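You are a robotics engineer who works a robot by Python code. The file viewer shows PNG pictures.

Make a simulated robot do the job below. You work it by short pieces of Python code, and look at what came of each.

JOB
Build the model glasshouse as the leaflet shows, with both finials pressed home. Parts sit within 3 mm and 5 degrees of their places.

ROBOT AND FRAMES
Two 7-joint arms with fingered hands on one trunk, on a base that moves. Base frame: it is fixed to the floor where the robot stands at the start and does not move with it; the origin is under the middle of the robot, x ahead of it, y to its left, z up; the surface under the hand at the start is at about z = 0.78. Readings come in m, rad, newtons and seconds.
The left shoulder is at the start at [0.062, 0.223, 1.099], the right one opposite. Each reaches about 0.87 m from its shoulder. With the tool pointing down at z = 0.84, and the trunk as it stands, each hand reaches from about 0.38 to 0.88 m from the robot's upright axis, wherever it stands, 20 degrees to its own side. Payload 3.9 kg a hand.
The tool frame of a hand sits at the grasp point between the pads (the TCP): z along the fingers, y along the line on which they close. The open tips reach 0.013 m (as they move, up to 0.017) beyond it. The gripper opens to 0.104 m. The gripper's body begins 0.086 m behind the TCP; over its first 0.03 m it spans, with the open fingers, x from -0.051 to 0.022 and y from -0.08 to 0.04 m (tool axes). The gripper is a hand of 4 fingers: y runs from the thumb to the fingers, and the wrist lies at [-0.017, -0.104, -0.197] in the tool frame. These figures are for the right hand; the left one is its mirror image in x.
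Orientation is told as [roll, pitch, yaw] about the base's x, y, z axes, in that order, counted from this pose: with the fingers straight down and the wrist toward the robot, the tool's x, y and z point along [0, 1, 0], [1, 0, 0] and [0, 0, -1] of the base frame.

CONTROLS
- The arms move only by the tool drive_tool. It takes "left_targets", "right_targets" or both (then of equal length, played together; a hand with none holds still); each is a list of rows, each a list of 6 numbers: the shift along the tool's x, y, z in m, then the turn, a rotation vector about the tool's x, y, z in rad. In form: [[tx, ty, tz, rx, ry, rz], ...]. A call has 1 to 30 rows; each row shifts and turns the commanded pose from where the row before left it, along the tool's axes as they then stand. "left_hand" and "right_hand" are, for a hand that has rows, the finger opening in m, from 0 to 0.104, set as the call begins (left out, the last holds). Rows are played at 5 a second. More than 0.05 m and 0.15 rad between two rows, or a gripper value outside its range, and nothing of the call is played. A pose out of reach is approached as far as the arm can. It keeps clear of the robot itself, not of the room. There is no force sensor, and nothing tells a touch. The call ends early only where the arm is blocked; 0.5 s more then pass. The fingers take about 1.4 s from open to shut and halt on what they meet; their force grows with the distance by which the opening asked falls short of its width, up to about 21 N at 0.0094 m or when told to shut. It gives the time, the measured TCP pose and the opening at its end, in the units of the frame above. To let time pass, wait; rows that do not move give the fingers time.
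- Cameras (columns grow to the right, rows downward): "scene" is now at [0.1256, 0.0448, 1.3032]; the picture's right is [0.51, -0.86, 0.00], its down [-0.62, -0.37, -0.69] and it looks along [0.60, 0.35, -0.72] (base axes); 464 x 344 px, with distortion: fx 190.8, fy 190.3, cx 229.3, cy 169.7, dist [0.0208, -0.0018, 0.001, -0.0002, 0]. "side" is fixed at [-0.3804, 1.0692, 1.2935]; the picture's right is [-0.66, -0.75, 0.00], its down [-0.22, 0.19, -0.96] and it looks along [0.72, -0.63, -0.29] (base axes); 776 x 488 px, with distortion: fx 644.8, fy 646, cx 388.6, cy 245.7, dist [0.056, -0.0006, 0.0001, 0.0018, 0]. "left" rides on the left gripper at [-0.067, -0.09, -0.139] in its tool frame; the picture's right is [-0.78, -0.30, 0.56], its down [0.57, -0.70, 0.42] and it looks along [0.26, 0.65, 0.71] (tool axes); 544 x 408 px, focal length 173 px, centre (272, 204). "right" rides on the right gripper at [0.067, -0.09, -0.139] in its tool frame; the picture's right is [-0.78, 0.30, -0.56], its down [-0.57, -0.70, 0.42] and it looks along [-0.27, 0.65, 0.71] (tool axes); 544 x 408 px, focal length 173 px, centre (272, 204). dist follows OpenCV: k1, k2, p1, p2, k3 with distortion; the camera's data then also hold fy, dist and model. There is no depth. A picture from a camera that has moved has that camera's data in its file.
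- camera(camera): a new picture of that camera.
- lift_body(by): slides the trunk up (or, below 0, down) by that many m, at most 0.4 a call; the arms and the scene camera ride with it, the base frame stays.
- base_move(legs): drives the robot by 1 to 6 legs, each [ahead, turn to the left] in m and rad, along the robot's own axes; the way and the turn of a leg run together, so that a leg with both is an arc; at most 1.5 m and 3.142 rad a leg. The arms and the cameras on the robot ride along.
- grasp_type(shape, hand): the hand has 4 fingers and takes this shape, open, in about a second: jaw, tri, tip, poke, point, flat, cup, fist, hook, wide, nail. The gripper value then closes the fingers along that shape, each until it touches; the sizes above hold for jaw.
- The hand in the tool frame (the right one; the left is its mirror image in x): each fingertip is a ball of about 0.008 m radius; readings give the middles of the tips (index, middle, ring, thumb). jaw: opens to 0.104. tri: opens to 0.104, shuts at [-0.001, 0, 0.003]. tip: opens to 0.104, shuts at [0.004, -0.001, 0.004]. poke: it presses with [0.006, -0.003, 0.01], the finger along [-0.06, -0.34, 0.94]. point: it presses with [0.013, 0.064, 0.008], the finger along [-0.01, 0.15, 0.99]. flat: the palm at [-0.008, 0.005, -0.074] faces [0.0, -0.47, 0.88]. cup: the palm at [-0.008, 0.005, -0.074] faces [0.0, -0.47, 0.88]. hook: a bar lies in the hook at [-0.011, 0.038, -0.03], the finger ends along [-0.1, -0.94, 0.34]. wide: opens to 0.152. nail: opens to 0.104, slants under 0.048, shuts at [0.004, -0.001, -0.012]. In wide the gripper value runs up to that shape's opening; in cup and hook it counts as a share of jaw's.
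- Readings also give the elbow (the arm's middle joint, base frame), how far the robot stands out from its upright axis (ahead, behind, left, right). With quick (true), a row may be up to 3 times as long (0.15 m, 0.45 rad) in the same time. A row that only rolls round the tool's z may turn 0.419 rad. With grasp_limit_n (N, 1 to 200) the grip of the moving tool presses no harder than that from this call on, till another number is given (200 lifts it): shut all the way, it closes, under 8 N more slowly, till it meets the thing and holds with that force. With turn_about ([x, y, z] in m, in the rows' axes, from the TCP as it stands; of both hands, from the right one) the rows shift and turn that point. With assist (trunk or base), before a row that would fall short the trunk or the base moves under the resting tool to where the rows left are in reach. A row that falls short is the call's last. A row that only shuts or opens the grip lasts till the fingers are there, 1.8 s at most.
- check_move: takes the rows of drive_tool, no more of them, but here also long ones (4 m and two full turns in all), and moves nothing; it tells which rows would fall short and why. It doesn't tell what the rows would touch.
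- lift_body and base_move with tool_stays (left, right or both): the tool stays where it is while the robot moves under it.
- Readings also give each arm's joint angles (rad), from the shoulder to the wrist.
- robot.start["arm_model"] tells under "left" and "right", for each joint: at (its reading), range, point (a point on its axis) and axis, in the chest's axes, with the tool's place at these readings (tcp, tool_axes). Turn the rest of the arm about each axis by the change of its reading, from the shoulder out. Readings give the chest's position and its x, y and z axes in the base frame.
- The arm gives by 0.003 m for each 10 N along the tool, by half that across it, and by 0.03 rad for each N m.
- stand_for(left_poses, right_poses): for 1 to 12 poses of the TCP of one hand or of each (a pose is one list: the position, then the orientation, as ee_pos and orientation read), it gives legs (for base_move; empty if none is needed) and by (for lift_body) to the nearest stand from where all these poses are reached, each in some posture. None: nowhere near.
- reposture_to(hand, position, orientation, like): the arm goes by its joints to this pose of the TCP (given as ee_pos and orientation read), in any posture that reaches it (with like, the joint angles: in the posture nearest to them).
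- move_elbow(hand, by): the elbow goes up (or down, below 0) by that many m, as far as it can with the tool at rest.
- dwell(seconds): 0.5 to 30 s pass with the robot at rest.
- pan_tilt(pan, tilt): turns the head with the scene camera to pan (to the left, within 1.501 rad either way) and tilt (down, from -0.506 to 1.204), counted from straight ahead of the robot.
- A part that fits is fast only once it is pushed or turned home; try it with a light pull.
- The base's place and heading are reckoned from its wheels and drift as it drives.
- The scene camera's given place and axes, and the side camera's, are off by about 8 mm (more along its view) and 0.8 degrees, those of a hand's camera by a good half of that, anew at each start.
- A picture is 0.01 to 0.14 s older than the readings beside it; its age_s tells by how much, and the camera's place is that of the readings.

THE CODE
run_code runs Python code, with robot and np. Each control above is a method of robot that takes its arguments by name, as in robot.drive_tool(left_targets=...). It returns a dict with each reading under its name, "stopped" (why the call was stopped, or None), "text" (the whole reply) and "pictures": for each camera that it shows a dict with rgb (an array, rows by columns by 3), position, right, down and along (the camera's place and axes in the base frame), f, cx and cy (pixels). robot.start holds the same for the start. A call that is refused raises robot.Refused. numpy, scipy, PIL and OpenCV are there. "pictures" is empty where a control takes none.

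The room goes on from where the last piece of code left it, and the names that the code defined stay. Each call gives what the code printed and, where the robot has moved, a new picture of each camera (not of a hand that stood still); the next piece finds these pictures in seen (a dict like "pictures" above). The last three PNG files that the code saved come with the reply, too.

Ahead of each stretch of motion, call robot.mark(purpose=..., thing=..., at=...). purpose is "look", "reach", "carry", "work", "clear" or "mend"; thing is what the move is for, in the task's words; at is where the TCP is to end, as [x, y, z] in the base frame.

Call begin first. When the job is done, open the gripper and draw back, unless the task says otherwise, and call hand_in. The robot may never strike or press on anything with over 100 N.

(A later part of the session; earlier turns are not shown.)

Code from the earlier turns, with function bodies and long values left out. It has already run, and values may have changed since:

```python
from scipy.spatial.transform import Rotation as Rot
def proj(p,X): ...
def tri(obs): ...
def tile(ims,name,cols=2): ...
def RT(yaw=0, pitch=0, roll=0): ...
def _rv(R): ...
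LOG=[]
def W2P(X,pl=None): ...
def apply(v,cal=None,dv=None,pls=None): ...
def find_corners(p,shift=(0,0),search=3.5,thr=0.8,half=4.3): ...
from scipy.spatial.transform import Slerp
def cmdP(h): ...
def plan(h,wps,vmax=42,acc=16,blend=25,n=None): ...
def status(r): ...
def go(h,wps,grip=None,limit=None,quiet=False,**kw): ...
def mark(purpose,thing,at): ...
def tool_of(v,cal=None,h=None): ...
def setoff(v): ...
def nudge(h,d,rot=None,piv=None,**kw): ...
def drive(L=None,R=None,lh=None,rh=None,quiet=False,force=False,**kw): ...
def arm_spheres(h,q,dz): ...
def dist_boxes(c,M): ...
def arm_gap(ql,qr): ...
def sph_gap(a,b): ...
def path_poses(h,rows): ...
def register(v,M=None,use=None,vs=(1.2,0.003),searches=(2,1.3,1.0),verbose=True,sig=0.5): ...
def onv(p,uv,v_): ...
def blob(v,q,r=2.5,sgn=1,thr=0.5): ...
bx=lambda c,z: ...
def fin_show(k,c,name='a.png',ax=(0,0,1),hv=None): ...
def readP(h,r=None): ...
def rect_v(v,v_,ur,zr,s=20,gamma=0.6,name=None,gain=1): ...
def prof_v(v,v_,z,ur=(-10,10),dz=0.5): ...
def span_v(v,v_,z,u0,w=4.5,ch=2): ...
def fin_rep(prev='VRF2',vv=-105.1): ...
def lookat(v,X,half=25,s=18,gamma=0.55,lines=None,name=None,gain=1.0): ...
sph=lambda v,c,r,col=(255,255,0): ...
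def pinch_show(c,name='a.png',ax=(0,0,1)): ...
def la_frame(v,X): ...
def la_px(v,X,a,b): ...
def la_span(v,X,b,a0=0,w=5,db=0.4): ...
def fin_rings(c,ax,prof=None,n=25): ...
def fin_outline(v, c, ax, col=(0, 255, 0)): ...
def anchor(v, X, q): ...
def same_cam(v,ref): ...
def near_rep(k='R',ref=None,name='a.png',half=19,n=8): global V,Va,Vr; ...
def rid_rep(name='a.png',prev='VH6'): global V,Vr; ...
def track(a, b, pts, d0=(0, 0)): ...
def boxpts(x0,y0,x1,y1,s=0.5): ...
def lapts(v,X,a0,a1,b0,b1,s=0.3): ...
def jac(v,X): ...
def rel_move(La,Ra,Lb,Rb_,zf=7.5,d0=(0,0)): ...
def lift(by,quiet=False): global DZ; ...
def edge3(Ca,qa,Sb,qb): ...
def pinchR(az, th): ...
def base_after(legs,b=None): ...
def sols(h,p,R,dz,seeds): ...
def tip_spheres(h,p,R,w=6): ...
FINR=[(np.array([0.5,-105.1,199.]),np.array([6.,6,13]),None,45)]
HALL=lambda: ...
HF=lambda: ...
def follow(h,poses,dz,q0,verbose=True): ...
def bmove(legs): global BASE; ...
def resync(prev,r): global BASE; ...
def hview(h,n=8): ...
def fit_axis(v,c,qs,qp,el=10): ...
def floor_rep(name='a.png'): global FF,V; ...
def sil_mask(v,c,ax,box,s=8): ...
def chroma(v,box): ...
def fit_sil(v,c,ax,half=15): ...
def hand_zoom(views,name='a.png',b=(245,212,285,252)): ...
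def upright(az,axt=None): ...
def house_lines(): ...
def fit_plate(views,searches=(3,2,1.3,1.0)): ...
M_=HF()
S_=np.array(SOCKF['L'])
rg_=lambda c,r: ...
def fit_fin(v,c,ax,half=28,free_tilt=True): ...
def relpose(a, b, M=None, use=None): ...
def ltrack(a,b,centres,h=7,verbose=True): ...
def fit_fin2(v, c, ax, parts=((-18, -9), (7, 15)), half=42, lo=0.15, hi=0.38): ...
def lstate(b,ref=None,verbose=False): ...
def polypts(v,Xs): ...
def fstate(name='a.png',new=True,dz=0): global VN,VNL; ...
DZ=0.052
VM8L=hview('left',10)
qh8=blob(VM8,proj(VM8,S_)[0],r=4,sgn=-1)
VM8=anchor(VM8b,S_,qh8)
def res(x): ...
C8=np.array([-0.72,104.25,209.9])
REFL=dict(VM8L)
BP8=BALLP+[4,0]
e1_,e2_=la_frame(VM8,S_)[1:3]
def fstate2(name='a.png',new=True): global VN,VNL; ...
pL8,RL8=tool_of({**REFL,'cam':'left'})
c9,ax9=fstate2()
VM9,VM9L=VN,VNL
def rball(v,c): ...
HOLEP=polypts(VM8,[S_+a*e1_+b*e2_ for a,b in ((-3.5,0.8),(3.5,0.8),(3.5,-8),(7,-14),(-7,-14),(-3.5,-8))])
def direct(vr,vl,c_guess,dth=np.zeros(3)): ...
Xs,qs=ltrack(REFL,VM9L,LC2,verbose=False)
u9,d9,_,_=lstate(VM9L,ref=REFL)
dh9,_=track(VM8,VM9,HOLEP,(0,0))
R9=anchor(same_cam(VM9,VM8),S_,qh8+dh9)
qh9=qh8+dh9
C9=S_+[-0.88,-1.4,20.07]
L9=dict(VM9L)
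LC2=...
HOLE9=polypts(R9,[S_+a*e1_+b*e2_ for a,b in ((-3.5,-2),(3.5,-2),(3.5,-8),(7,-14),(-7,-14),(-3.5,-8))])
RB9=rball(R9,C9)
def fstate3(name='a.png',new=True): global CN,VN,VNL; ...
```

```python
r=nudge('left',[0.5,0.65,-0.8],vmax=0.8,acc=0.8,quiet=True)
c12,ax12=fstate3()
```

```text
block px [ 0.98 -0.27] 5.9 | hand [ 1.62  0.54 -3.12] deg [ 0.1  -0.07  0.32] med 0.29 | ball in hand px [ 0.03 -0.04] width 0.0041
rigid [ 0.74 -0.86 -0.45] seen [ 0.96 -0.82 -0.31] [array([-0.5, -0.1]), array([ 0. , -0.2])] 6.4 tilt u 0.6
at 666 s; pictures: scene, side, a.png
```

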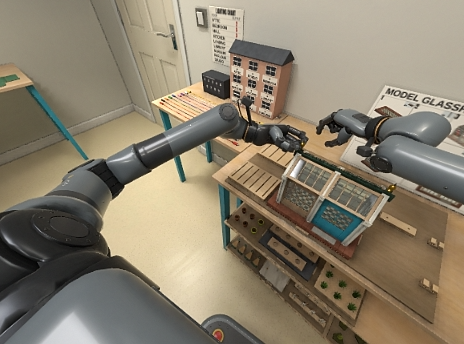

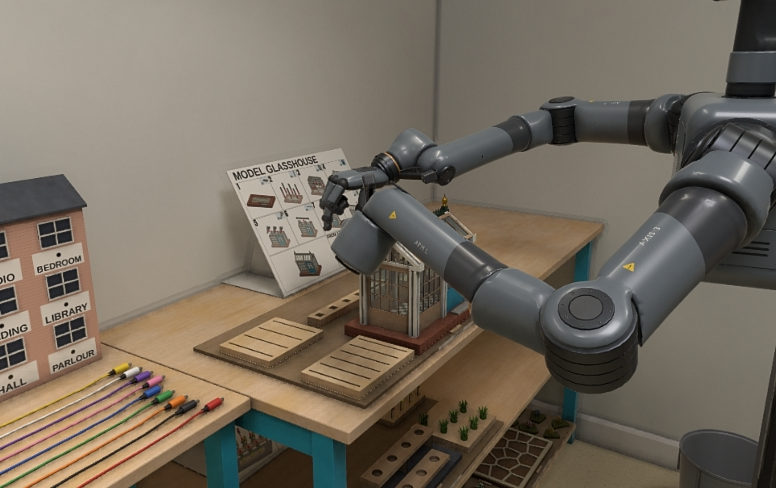

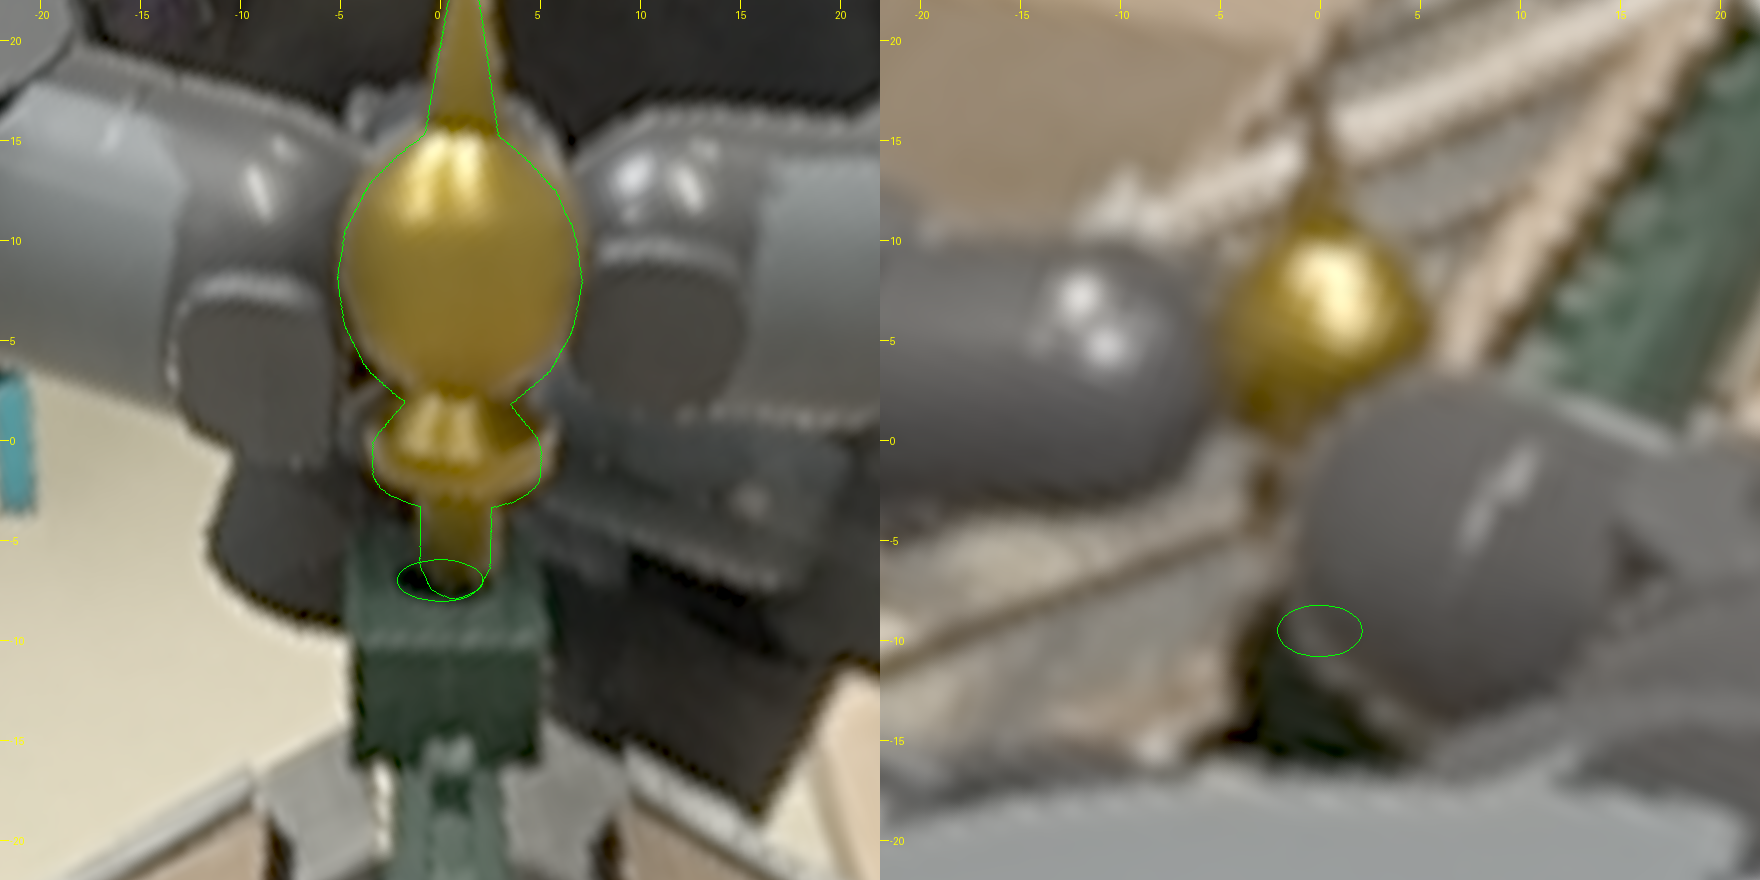

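```python
r=nudge('left',[-0.6,0.65,-0.5],vmax=0.6,acc=0.6,quiet=True)
c13,ax13=fstate3()
```

```text
block px [ 0.92 -1.09] 6.2 | hand [ 1.21  2.06 -4.18] deg [ 0.01 -0.13  0.27] med 0.18 | ball in hand px [ 0.06 -0.03] width 0.0041
rigid [ 0.33  0.66 -1.51] seen [ 0.76 -0.19 -2.01] [array([-0.1, -0. ]), array([ 0. , -0.1])] 6.7 tilt u 1.1
at 667 s; pictures: scene, side, a.png
```

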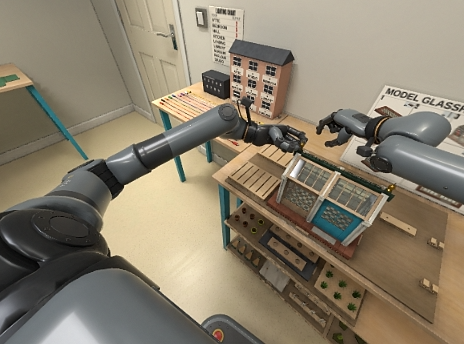

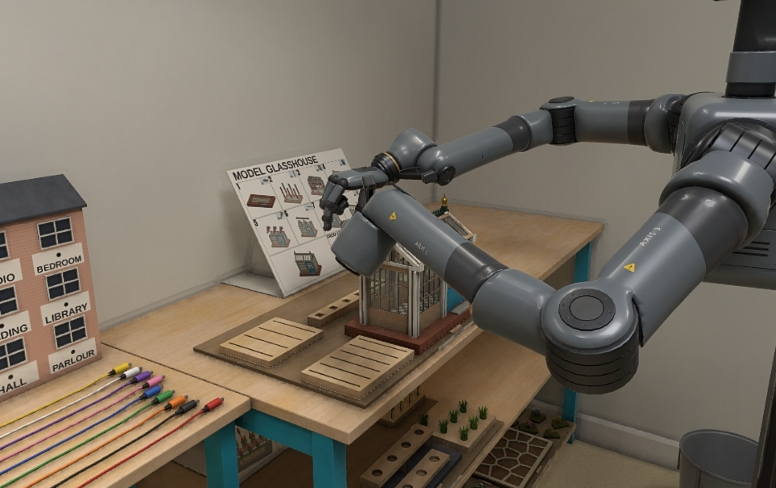

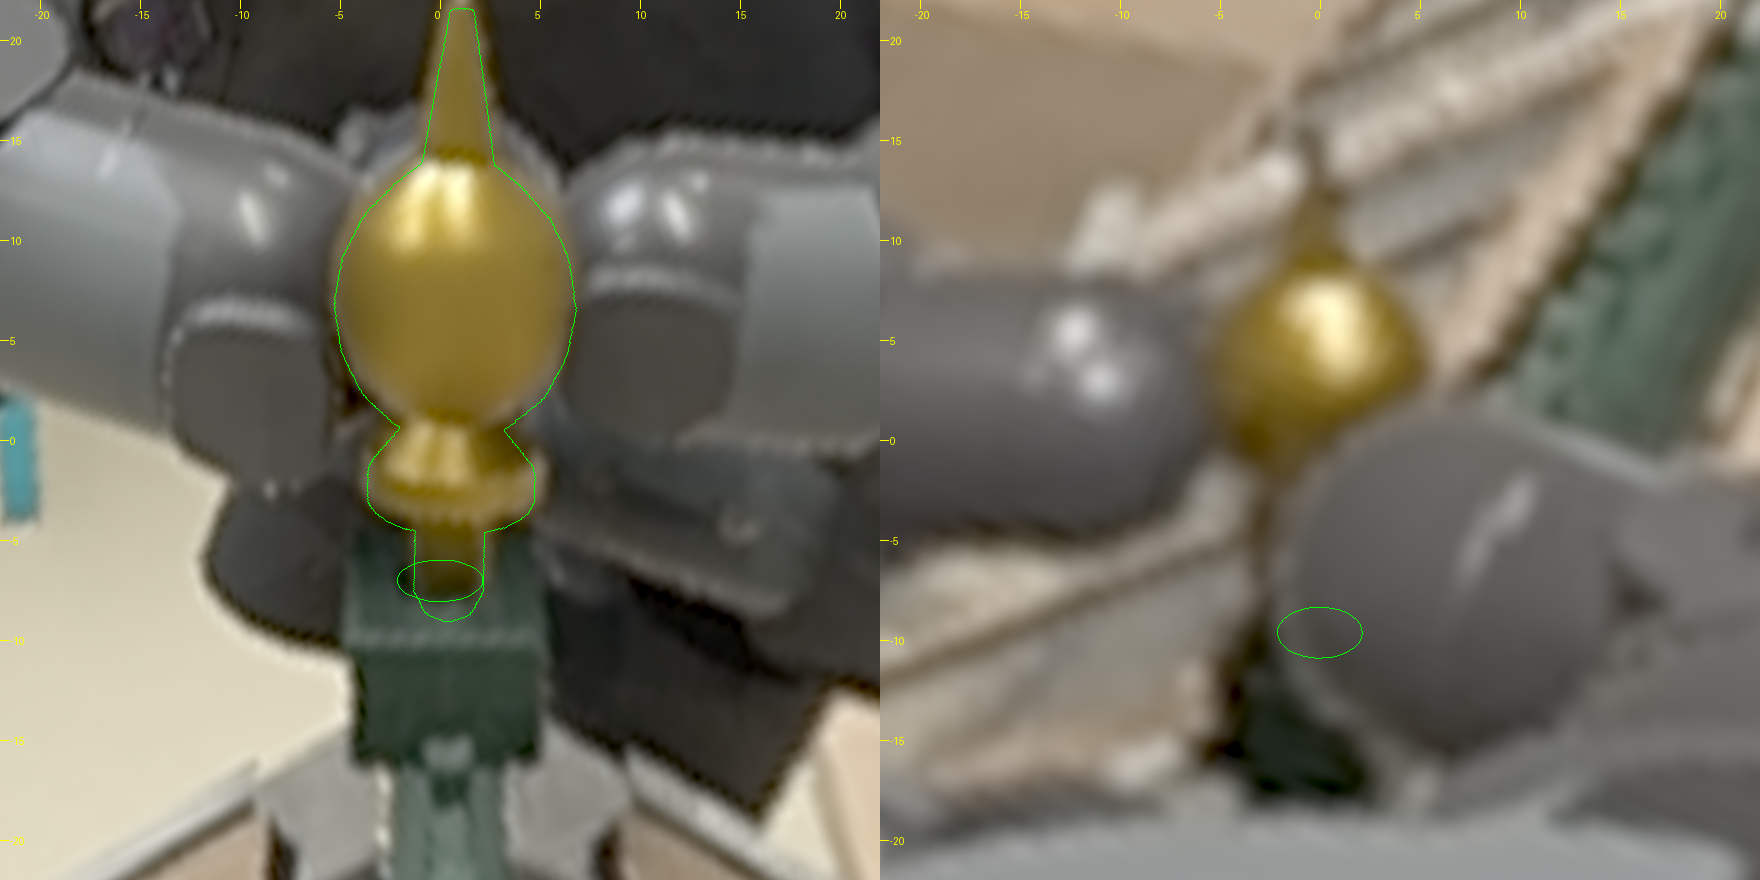

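```python
r=nudge('left',[-0.35,0.0,-2.3],vmax=1,acc=1,quiet=True)
c14,ax14=fstate3()
```

```text
block px [ 0.61 -0.66] 6.6 | hand [ 1.79  2.57 -5.12] deg [ 0.05  0.29 -0.08] med 0.18 | ball in hand px [ 0.08 -0.05] width 0.0041
rigid [ 0.91  1.17 -2.45] seen [ 1.01 -0.04 -3.31] [array([0.9, 0.1]), array([-0. ,  0.4])] 7.4 tilt u 1.0
at 668 s; pictures: scene, side, a.png
```

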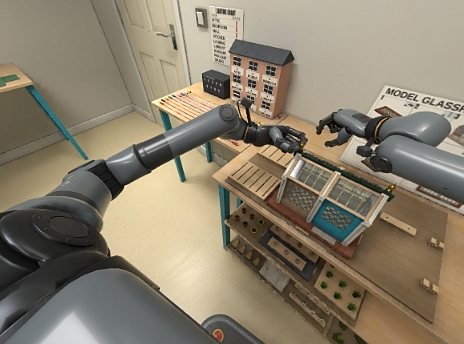

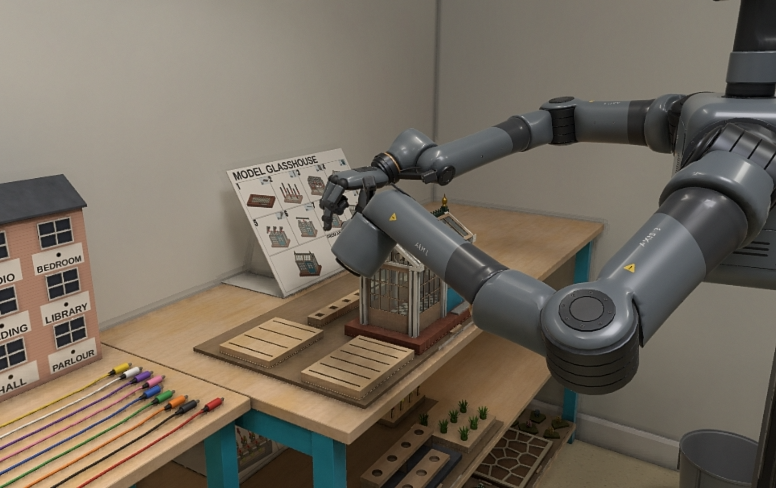

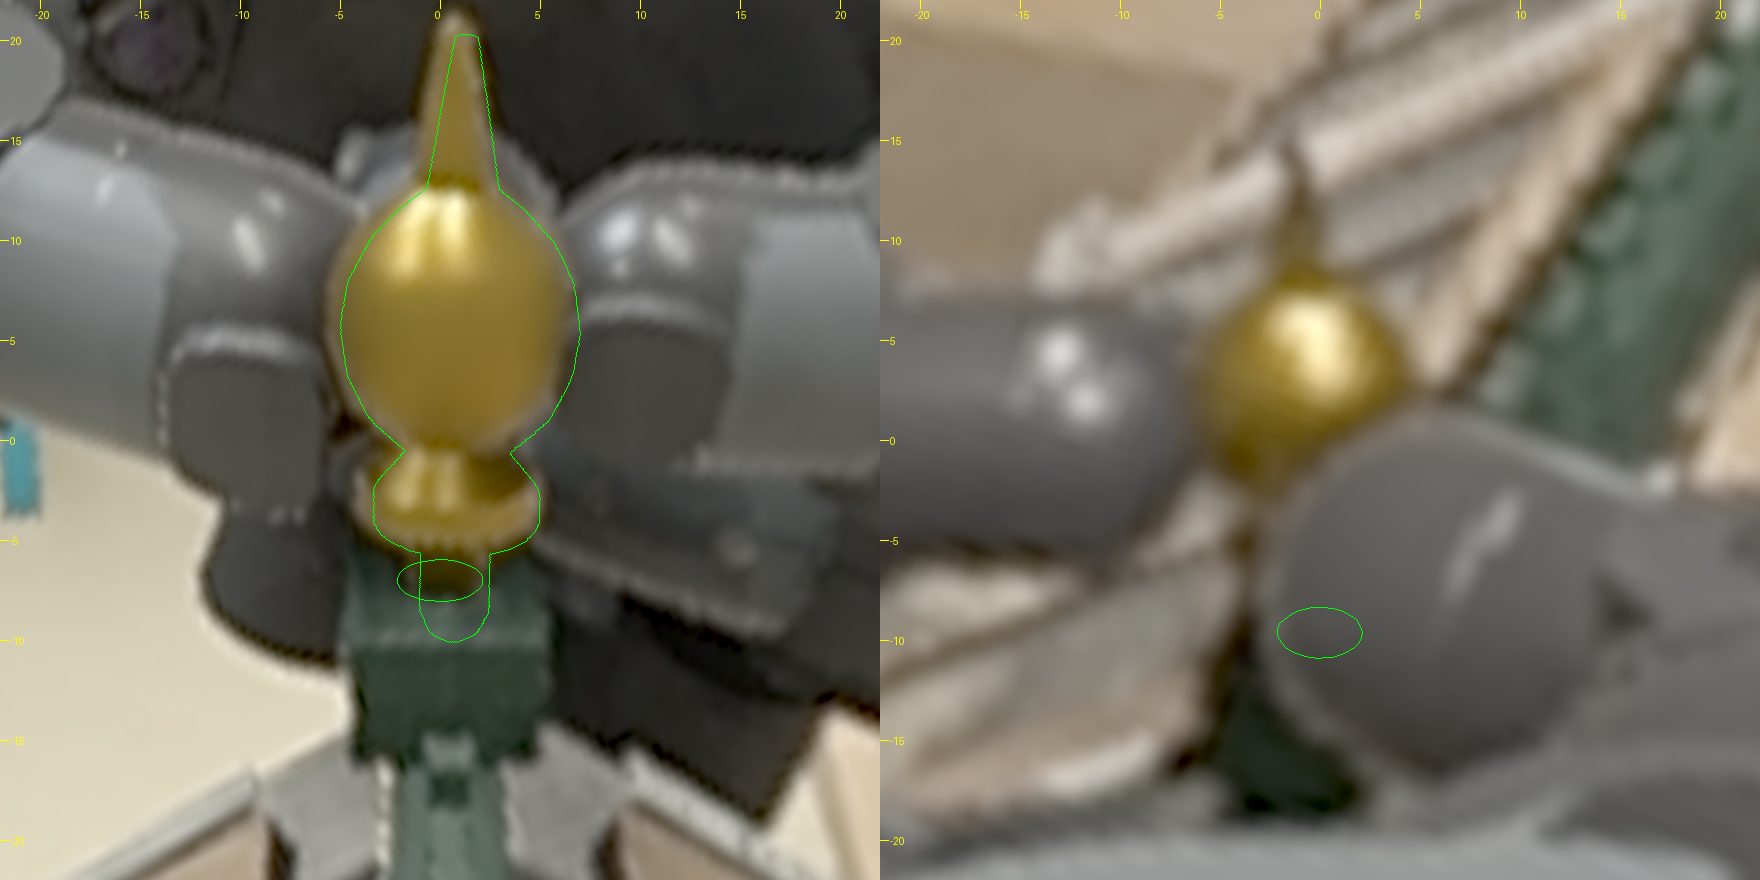

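```python
r=nudge('left',[-0.3,0.0,-3.4],vmax=1.2,acc=1,quiet=True)
c15,ax15=fstate3()
```

```text
block px [ 0.79 -2.33] 10.7 | hand [ 1.03  2.75 -8.4 ] deg [0.19 0.06 0.06] med 0.29 | ball in hand px [ 0.48 -0.08] width 0.0041
rigid [ 0.15  1.35 -5.73] seen [ 0.74 -1.2  -7.03] [array([0.8, 0.1]), array([-0. ,  0.4])] 11.4 tilt u 0.2
at 670 s; pictures: scene, left, side, a.png
```

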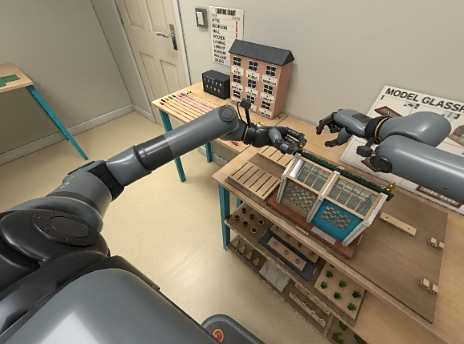

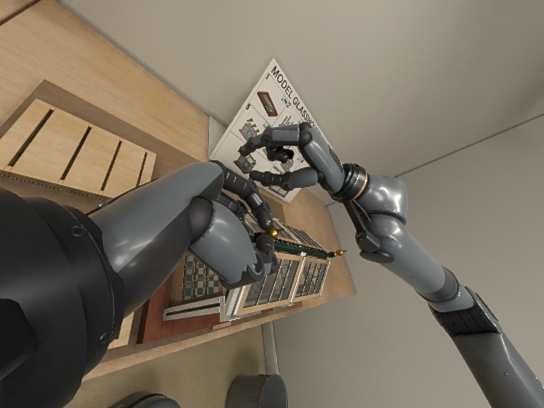

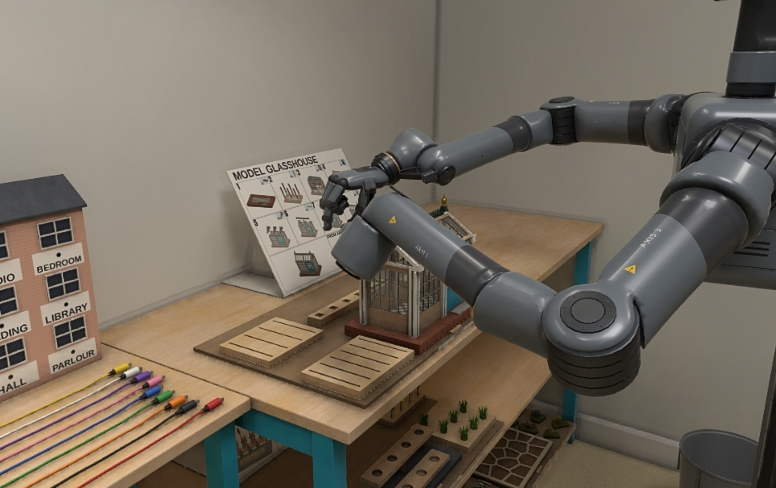

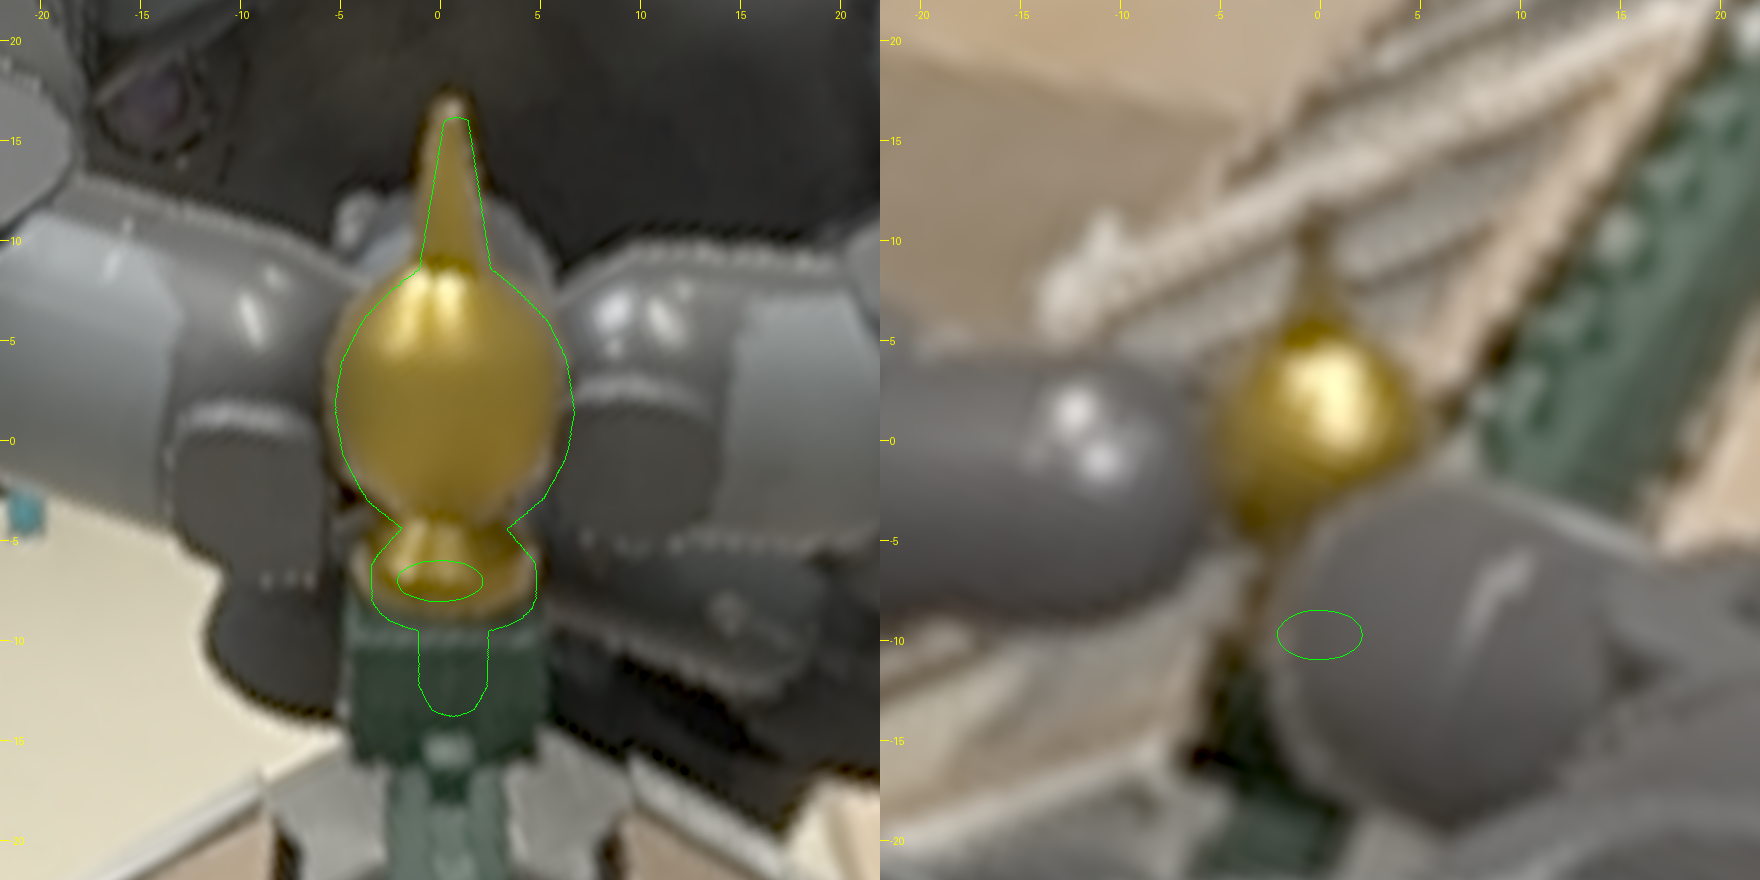

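```python
ql_=LOG[-1]['left_joint angles']; qr_=LOG[-1]['right_joint angles']; print(ql_,qr_)
RS_=tip_spheres('right',*cmdP('right'),27)
for i in range(236,270):
    x=LOG[i]; ft=np.array(x['right_fingertips'])*1000
    print(i,x['clock'],x['right_shape'],x['right_grip_width'],np.round(ft[0],1),np.round(ft[3],1),np.round(W2P(x['cmd']['right'][0]),1)[2],round(x['right_ee_pos'][2]*1000-x['cmd']['right'][0][2],1))
for yaw in (12,0,25):
  for pit in (0,):
    R_=RT(yaw,pit); pc,Rc=cmdP('left'); P1=pc+[0,28,12]; P2=np.array([0,112,255.]); P3=S_+[0,0,14]-R_@np.array([-4.1,-0.6,0])
    rows=plan('left',[(P1,Rc),(P1+[0,0,45],Rot.from_matrix(np.array([Rc,R_]))[0].as_matrix()),(P2,R_),(P3,R_)]); pp=path_poses('left',rows); ff=follow('left',pp,DZ,ql_)
    print(yaw,len(rows),'margin',round(min(f[2] for f in ff),2),'err',round(max(f[1] for f in ff),4),np.round(ff[-1][0],2),'hand gap',round(min(sph_gap(tip_spheres('left',*p,27),RS_) for p in pp)),'arm gap',min(arm_gap(f[0],qr_) for f in ff))
```

```text
[0.464, 0.955, -0.396, 1.847, 2.049, -0.77, 0.778] [1.339, 0.871, -1.391, 1.625, 1.126, -0.279, 0.443]
236 478.0 tri 0.0018 [7.3 5.5 4.3] [ -0.6 -10.8   2.5] 204.2 0.1
237 479.2 tri 0.0001 [6.9 3.2 2.9] [-0.1 -5.4  0.7] 199.4 -0.2
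238 482.5 tri 0.0001 [6.9 3.2 2.9] [-0.1 -5.4  0.7] 199.4 -0.3
239 484.4 tri 0.0001 [6.9 3.2 2.9] [-0.1 -5.5  2.3] 206.4 1.3
240 488.7 tri 0.0001 [7.  1.1 3.1] [-0.7 -5.   2.1] 205.2 -0.2
241 520.3 tri 0.0001 [7.6 1.1 3.7] [-1.  -7.1  3.7] 75.0 -2.4
242 521.5 tip 0.093 [11.7 52.4  5. ] [  0.3 -54.7   3. ] 75.0 -1.9
243 529.1 tip 0.023 [ 8.6 18.4  3.9] [ -0.6 -19.7   2.3] 2.9 -2.6
244 529.6 tip 0.023 [ 8.6 18.4  3.9] [ -0.6 -19.7   2.3] 4.2 -0.2
245 531.1 tip 0.0059 [8.2 9.  4.7] [ -0.8 -12.4   3.2] 4.2 -0.0
246 533.2 tip 0.0063 [ 8.4 10.1  3.6] [ -0.3 -12.2   2.9] 32.2 -0.2
247 539.2 tip 0.0071 [ 8.4 10.1  3.6] [ -0.3 -13.3   3.1] 223.4 -0.3
248 541.7 tip 0.0047 [ 8.4 10.1  3.6] [ -0.6 -12.9   2.8] 223.4 -0.2
249 543.1 tip 0.0055 [ 8.4 10.1  3.6] [ -0.4 -13.2   3.5] 211.2 -0.3
250 544.4 tip 0.0057 [ 8.4 10.1  3.6] [ -0.4 -13.2   3.5] 206.7 2.4
251 545.3 tip 0.0054 [ 8.4 10.1  3.6] [ -0.3 -11.8   3. ] 205.9 1.8
252 546.0 tip 0.0054 [ 8.4 10.1  3.6] [ -0.3 -11.8   3. ] 206.7 0.9
253 548.1 tip 0.0054 [ 8.4 10.1  3.6] [ -0.3 -11.8   3. ] 206.7 0.9
254 549.1 tip 0.005 [ 8.4 10.1  3.6] [ -0.3 -11.8   3. ] 209.1 0.9
255 549.9 tip 0.005 [ 8.4 10.1  3.6] [ -0.3 -11.8   3. ] 209.2 0.8
256 550.7 tip 0.005 [6.9 8.  3.9] [ 0.9 -8.4  2.2] 205.2 1.3
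257 551.9 tip 0.0035 [7.  7.2 4.9] [-0.2 -9.2  1.7] 203.2 2.1
258 554.4 tip 0.0018 [7.  7.2 4.9] [-0.2 -9.6  2.8] 200.7 2.7
259 556.0 tip 0.0012 [7.  7.2 4.9] [-0.2 -9.6  2.8] 197.7 3.5
260 557.4 tip 0.0011 [7.  7.2 4.9] [-0.2 -9.6  2.8] 203.7 1.1
261 558.6 tip 0.0011 [7.  7.2 4.9] [-0.2 -9.6  2.8] 196.7 3.1
262 560.6 tip 0.025 [ 8.7 20.   3.7] [  0.5 -21.9   3.5] 199.2 0.6
263 562.4 tip 0.0156 [ 7.5 15.   4.1] [  0.1 -17.9   2.3] 204.8 0.7
264 563.7 tip 0.0055 [7.8 9.3 3.6] [ -0.9 -11.8   3. ] 204.8 0.5
265 565.2 tip 0.0042 [7.2 9.4 4.8] [ -1.1 -11.    3.1] 198.8 4.7
266 566.2 tip 0.0038 [6.7 8.9 4. ] [ -0.6 -11.8   3.2] 202.3 2.3
267 568.3 tip 0.0268 [ 8.7 21.6  3.5] [  0.  -23.5   2.6] 203.8 1.6
268 572.6 tip 0.0268 [ 8.7 21.6  3.5] [  0.  -23.5   2.6] 275.0 1.3
269 574.6 tip 0.0268 [ 8.7 21.6  3.5] [  0.  -23.5   2.6] 275.0 2.6
12 17 margin 0.36 err 0.0 [ 1.54  1.15 -1.42  2.15  1.06 -1.29  1.47] hand gap 55 arm gap (np.float64(70.6275108642212), 'cam', 'cam')
0 17 margin 0.36 err 0.0 [ 1.4   1.18 -1.27  2.15  1.06 -1.21  1.21] hand gap 53 arm gap (np.float64(86.94113756764509), 'cam', 'cam')
25 17 margin 0.38 err 0.0 [ 1.71  1.1  -1.58  2.13  1.11 -1.36  1.74] hand gap 56 arm gap (np.float64(55.38595161812425), 'cam', 'cam')
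at 670 s; pictures: none, as the robot has not moved
```

```python
print(FINR)
pc,Rc=cmdP('left'); RV=RT(8,0); BT=np.array([-3.9,-0.8,4.0])
sl_=Slerp([0,1],Rot.from_matrix(np.array([Rc,RV])))
P1=pc+[0,24,3]; P2=pc+[0,34,38]; P3=S_+[0,0,10.5+42]-RV@BT
rl=[[0.]*6]*2+plan('left',[(P1,Rc,12),(P2,sl_(0.2).as_matrix(),30),(P3+[0,8,10],sl_(0.85).as_matrix(),40),(P3,RV,40)],acc=8,blend=15)
pp=path_poses('left',rl); ff=follow('left',pp,DZ,ql_)
FS=[(S_+[0,0,10.5],6),(S_+[0,0,18],2.5),(S_+[0,0,23],2.2)]
def nail_sph(p,R,w):
    y=w/2+8.7; return [s for s in tip_spheres('left',p,R,w) if (R.T@(s[0]-p))[2]<-13]+[(p+R@np.array(x),7.5) for x in ((-8.5,y-3,-9),(0,-y-3,-10))]
off_=np.array([1,-1.3,-2.8])
for p,f in zip(pp,ff):
    L_=nail_sph(p[0]+off_,p[1],14); print(np.round(p[0]),round(min(dist_boxes(c,M_)-r for c,r in L_),1),round(sph_gap(L_,FS),1),round(f[2],2),round(sph_gap(L_,RS_)),round(arm_gap(f[0],qr_)[0]))
print('open hand',round(sph_gap(tip_spheres('left',P3,RV,104),RS_)),round(min(dist_boxes(c,M_)-r for c,r in tip_spheres('left',P3,RV,104))),round(sph_gap(tip_spheres('left',P3,RV,104),sum(arm_spheres('right',qr_,DZ)[0].values(),[]))))
```

```text
[(array([   0.5, -105.1,  199. ]), array([ 6.,  6., 13.]), None, 45)]
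[ -1. 102. 193.] 6.8 2.4 0.65 69 204
[ -1. 102. 193.] 6.8 2.4 0.65 69 204
[ -1. 106. 193.] 7.2 3.4 0.66 69 208
[ -1. 116. 195.] 11.6 9.4 0.67 72 217
[ -1. 125. 199.] 19.8 16.7 0.68 75 225
[ -1. 128. 204.] 25.1 20.4 0.66 77 226
[ -1. 131. 213.] 33.3 25.5 0.64 77 225
[ -1. 133. 224.] 43.3 30.9 0.61 78 224
[ -1. 133. 231.] 49.5 34.2 0.58 77 220
[ -0. 132. 234.] 51.9 35.2 0.55 76 215
[ -0. 130. 237.] 54.2 36.1 0.52 74 208
[ -0. 128. 240.] 56.4 37.0 0.49 72 200
[ -0. 126. 243.] 58.6 38.0 0.46 70 191
[  0. 123. 246.] 60.8 39.2 0.44 68 178
[  0. 121. 248.] 63.1 40.7 0.42 67 165
[  0. 119. 250.] 64.5 41.5 0.4 66 152
[  0. 116. 250.] 64.2 40.8 0.39 64 139
[  0. 113. 248.] 61.4 37.8 0.38 62 126
[  0. 111. 245.] 58.5 35.0 0.38 60 117
[  0. 110. 243.] 56.7 33.4 0.38 59 111
[  0. 109. 243.] 56.1 32.9 0.37 59 109
open hand 34 69 80
at 670 s; pictures: none, as the robot has not moved
```

```python
mark('reach','left finial',P3)
r=drive(L=rl,lh=15)
r=robot.grasp_type(shape='tip',hand='left'); status(r)
VP0=hview('right',12); VP0L=hview('left',10)
dh,e=track(R9,VP0,HOLE9[HOLE9[:,1]>qh9[1]+8],(0,0)); print(dh,e); VP0=anchor(same_cam(VP0,R9),S_,qh9+dh)
cF,axF,sc=fit_fin2(VP0,S_+[0,0,10.5],np.array([0,0,1.]),parts=((-8,15),)); print(np.round(cF,2),np.round(axF,3),sc)
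VP0L['ck']=find_corners(VP0L,thr=0.8); register(VP0L,HALL()); setoff(VP0L)
tile([lookat(VP0,S_+[0,0,8],half=22,s=20,lines=[fin_outline(VP0,S_+[0,0,10.5],[0,0,1])]),lookat(VP0L,S_+[0,0,8],half=22,s=20,lines=[fin_outline(VP0L,S_+[0,0,10.5],[0,0,1])])],'a.png',2)
```

```text
t 674.8 stopped None chest z 1.1499
  left cmd [  0.3 109.1 242.9] read-cmd [-1.8 -0.6 -4.4] mrad [-8. -5. -8.] grip 0.0148 q [ 1.24  1.06 -0.98  2.13  1.02 -1.49  1.25]
  right cmd [128.1  83.4 169.8] read-cmd [-0.9  4.5 -1.1] mrad [-1. -3.  4.] grip 0.0269 q [ 1.33  0.87 -1.39  1.62  1.12 -0.28  0.44]
t 675.7 stopped None chest z 1.1499
  left cmd [  0.3 109.1 242.9] read-cmd [-1.6 -0.2 -4.2] mrad [-10.  -5.  -8.] grip 0.0936 q [ 1.24  1.06 -0.98  2.13  1.02 -1.49  1.25]
  right cmd [128.1  83.4 169.8] read-cmd [-0.9  4.6 -1.2] mrad [-1. -3.  4.] grip 0.0269 q [ 1.33  0.87 -1.39  1.62  1.12 -0.28  0.44]
[-0.039 -1.153] 12.444526709225103
[  0.29 105.13 196.98] [ 0.004 -0.     1.   ] 0.9695273797242918
reg left 189 med 0.22 bias 0.25 dv [ 1.   0.2 -2.   4.2 -5.5 -3. ]
left tool [ -1.87 107.95 239.49] off [-2.22 -1.12 -3.41] [ -8.6 -12.6  -5.7]
at 686 s; pictures: scene, left, side, a.png
```

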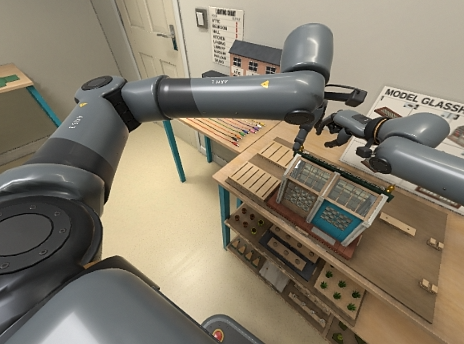

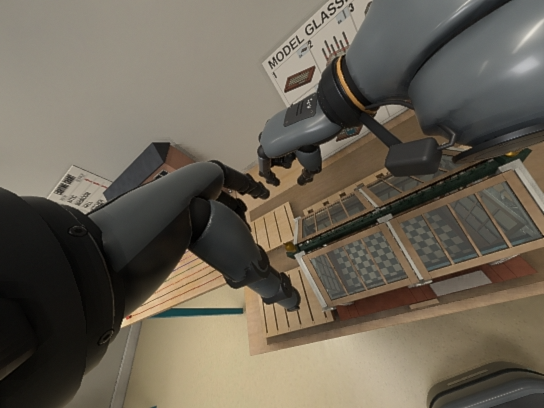

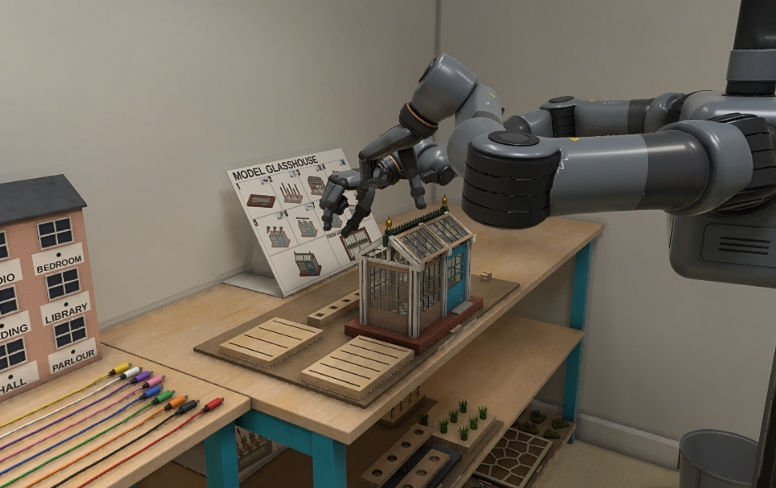

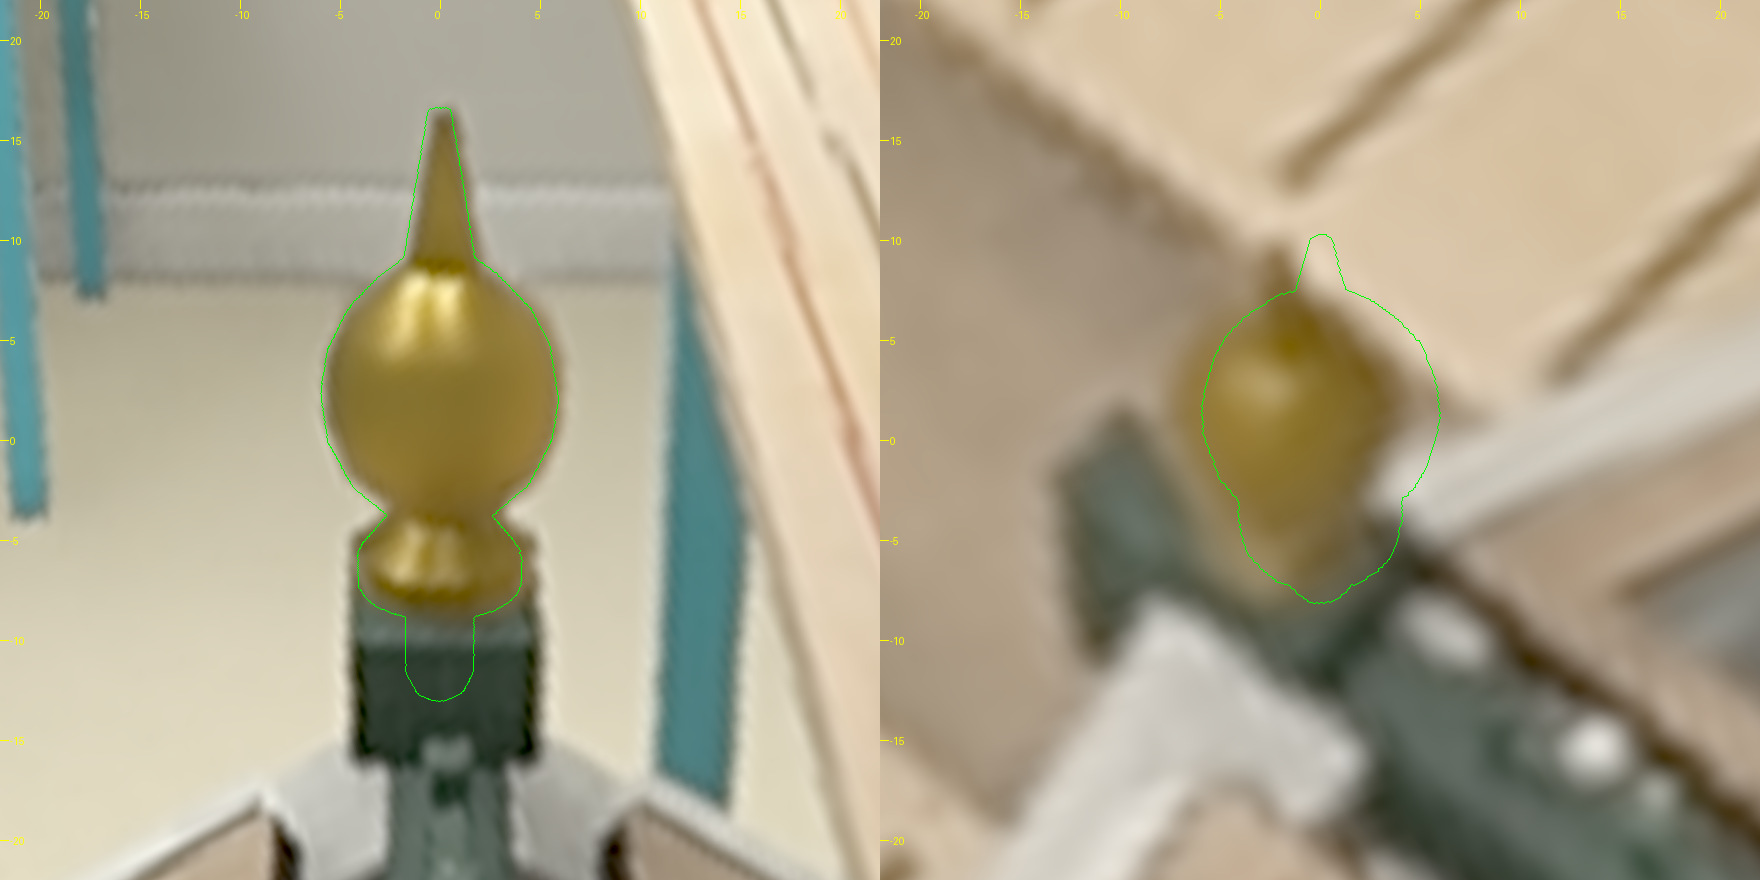

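```python
CB=S_+[0.15,0,10.5]
vv=dict(VP0L); vv['dv']=np.zeros(6); vv.update(apply(vv)); qb,sc=fit_sil(VP0L,CB+la_frame(VP0L,CB)[1]*-1.8,[0,0,1.]); print(qb,sc,proj(vv,CB),proj(VP0L,CB))
for v_ in (vv,VP0L):
    pa,Ra=tool_of({**anchor(v_,CB,qb),'cam':'left'}); print(np.round(pa-cmdP('left')[0],2),np.round(1000*_rv(Ra@cmdP('left')[1].T),1))
pa,Ra=tool_of({**anchor(vv,CB,qb),'cam':'left'}); pc,Rc=cmdP('left'); offp=pa-pc
PT=CB+[0,0,3.0]-Ra@np.array([-3.6,-1.0,3.4])   # pinch line 3 mm above the ball's middle
print(np.round(PT,1),np.round(PT-offp-pc,1))
mark('reach','left finial',PT)
r=go('left',[(PT-offp+[0,0,14],Rc,7),(PT-offp+[0,0,2.0],Rc,5)],grip=17,acc=3,blend=3)
VP1=hview('right',12); VP1L=hview('left',10)
dh,e=track(VP0,VP1,HOLE9[HOLE9[:,1]>qh9[1]+8],(0,0)); print(dh,e); VP1=anchor(same_cam(VP1,VP0),S_,proj(VP0,S_)[0]+dh)
print(np.round(np.array(r['left_fingertips'])[[0,3]]*1000,1))
lookat(VP1,S_+[0,0,10.5],half=26,s=17,name='a.png',lines=[fin_outline(VP1,CB,[0,0,1])]); hand_zoom([VP1L],'b.png',b=(245,215,295,275))
```

```text
[288.7328 246.0161] 0.8901396431207538 [[289.8712 244.3604]] [[289.7117 244.659 ]]
[-0.05 -2.02 -5.13] [-10.2  -5.6  -7.9]
[-1.06 -2.75 -3.58] [ -8.6 -12.6  -5.7]
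[  0.7 108.8 203.3] [  0.5   1.8 -34.5]
t 689.1 stopped None chest z 1.1499
  left cmd [  0.8 110.9 210.4] read-cmd [-1.2 -0.6 -6. ] mrad [-10.  -5.  -8.] grip 0.0179 q [ 1.18  1.05 -1.02  2.14  0.94 -1.44  1.26]
  right cmd [128.1  83.4 169.8] read-cmd [-0.8  4.5 -1.2] mrad [-1. -3.  4.] grip 0.0269 q [ 1.33  0.87 -1.39  1.62  1.12 -0.28  0.44]
[-0.1765 -0.1152] 7.588413652526897
[[ -7.8  15.    3.6]
 [ -0.2 -17.    3. ]]
at 689 s; pictures: scene, left, side, a.png, b.png
```

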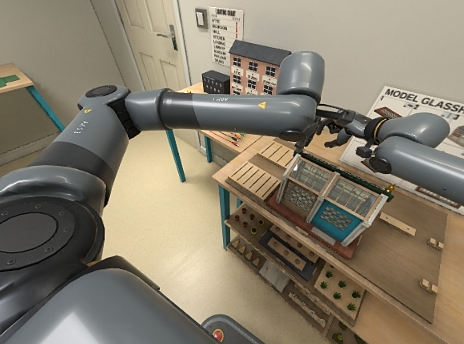

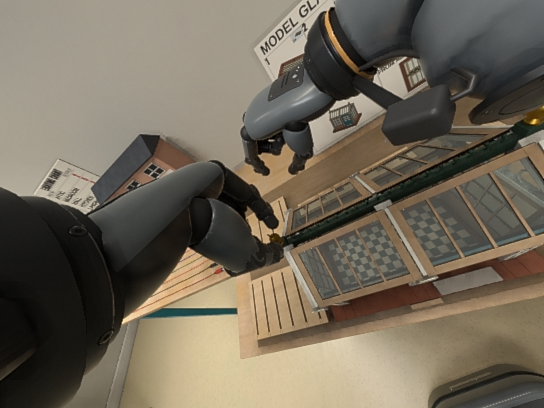

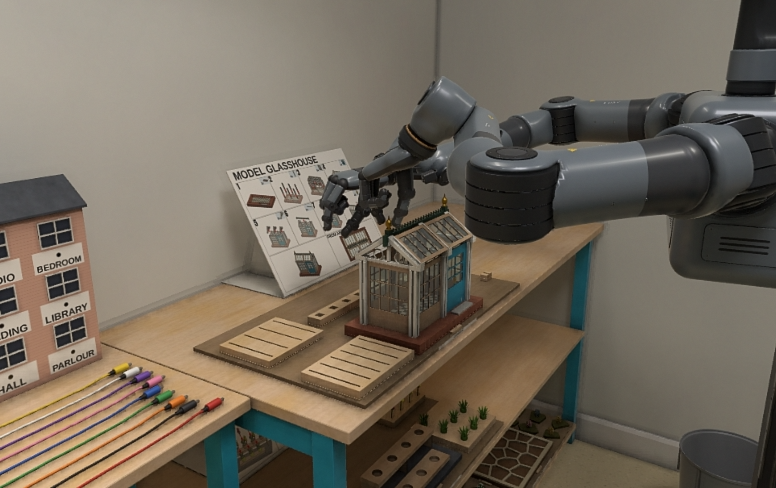

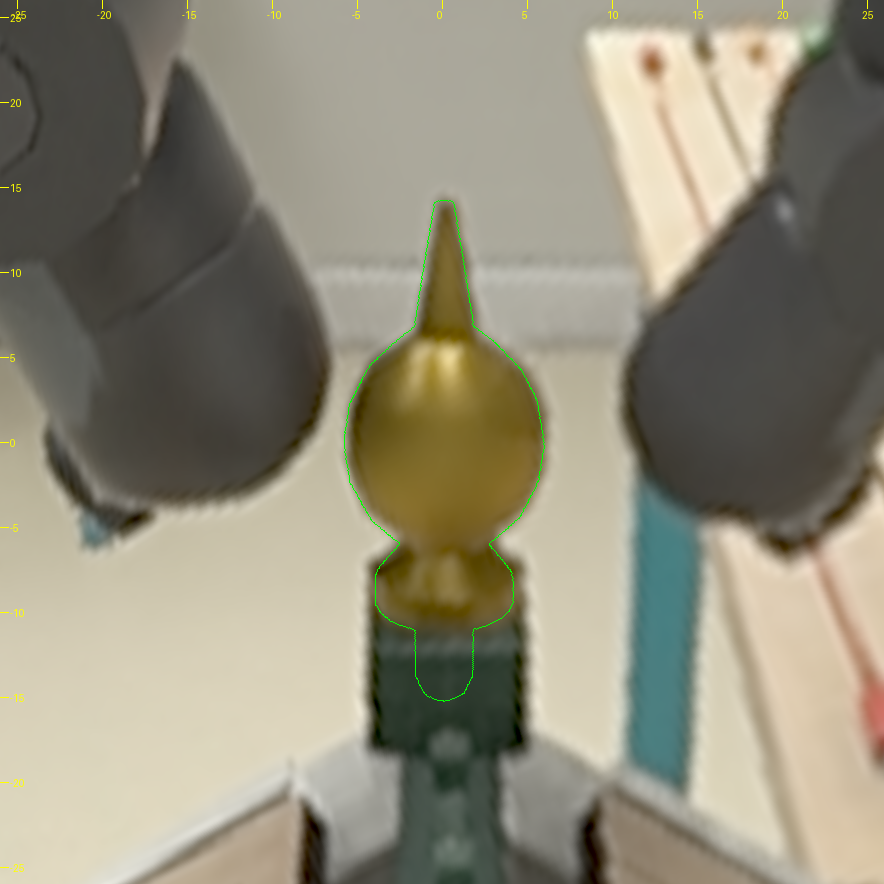

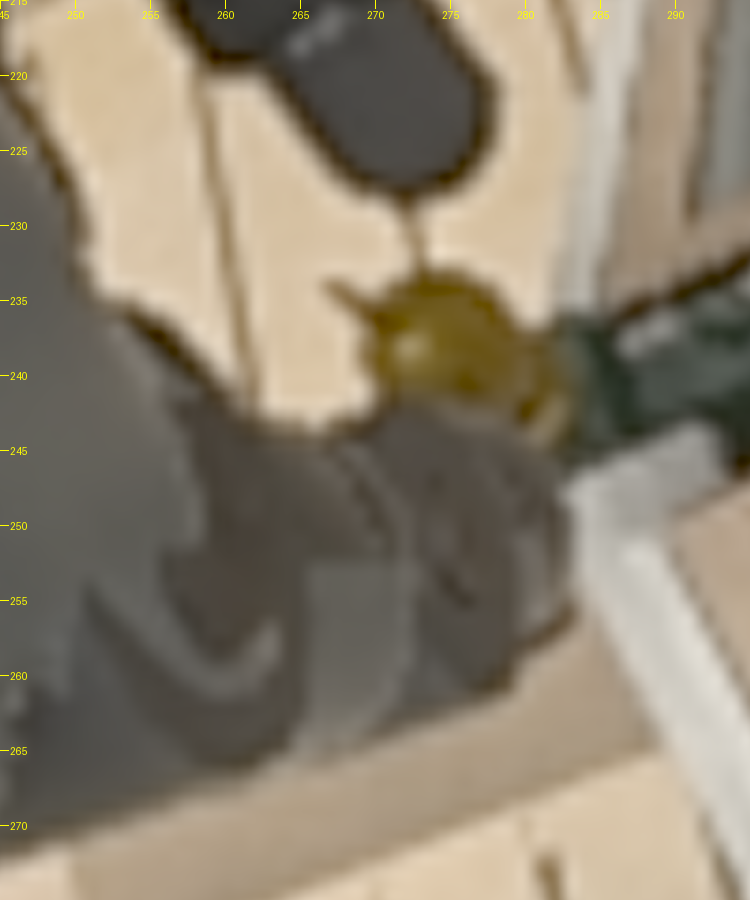

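```python
vL=dict(VP1L); vL=anchor(vL,CB,[274.6,238.6]); 
qb,sc=fit_sil(vL,CB,[0,0,1.]); print(qb,sc)
Xc=S_+[0,0,10.5]
Ti,e1=tri([(VP1,la_px(VP1,Xc,18.0,3.0)),(vL,np.array([271.4,221.6]))]); Tt,e2=tri([(VP1,la_px(VP1,Xc,-14.3,4.0)),(vL,np.array([275.5,249.6]))])
print(np.round(Ti-CB,2),e1,np.round(Tt-CB,2),e2,'mid',np.round((Ti+Tt)/2-CB,2))
pa,Ra=tool_of({**vL,'cam':'left'}); ft=np.array(LOG[-1]['left_fingertips'])[[0,3]]*1000; print(np.round(pa+ft@Ra.T-CB,2),np.round(proj(vL,pa+ft@Ra.T),1))
ci=lambda v,c,r:np.array([c+r*(np.cos(t)*la_frame(v,c)[1]+np.sin(t)*la_frame(v,c)[2]) for t in np.linspace(0,6.2832,40)])
tile([lookat(v_,Xc,half=28,s=16,lines=[fin_outline(v_,CB,[0,0,1]),(ci(v_,Ti,7.3),(255,0,0)),(ci(v_,Tt,7.5),(255,0,0))]) for v_ in (VP1,vL)],'a.png',2)
```

```text
[274.371  237.6636] 0.8126400478300069
[17.39 -3.38  4.89] [array([ 0.6, -0.1]), array([0.2, 0.2])] [-14.09  -0.84   4.8 ] [array([ 0.2, -0. ]), array([0. , 0.1])] mid [ 1.65 -2.11  4.85]
[[ 16.79  -3.21   4.46]
 [-15.93   0.12   4.84]] [[271.8 222.5]
 [275.1 251.8]]
at 689 s; pictures: a.png
```

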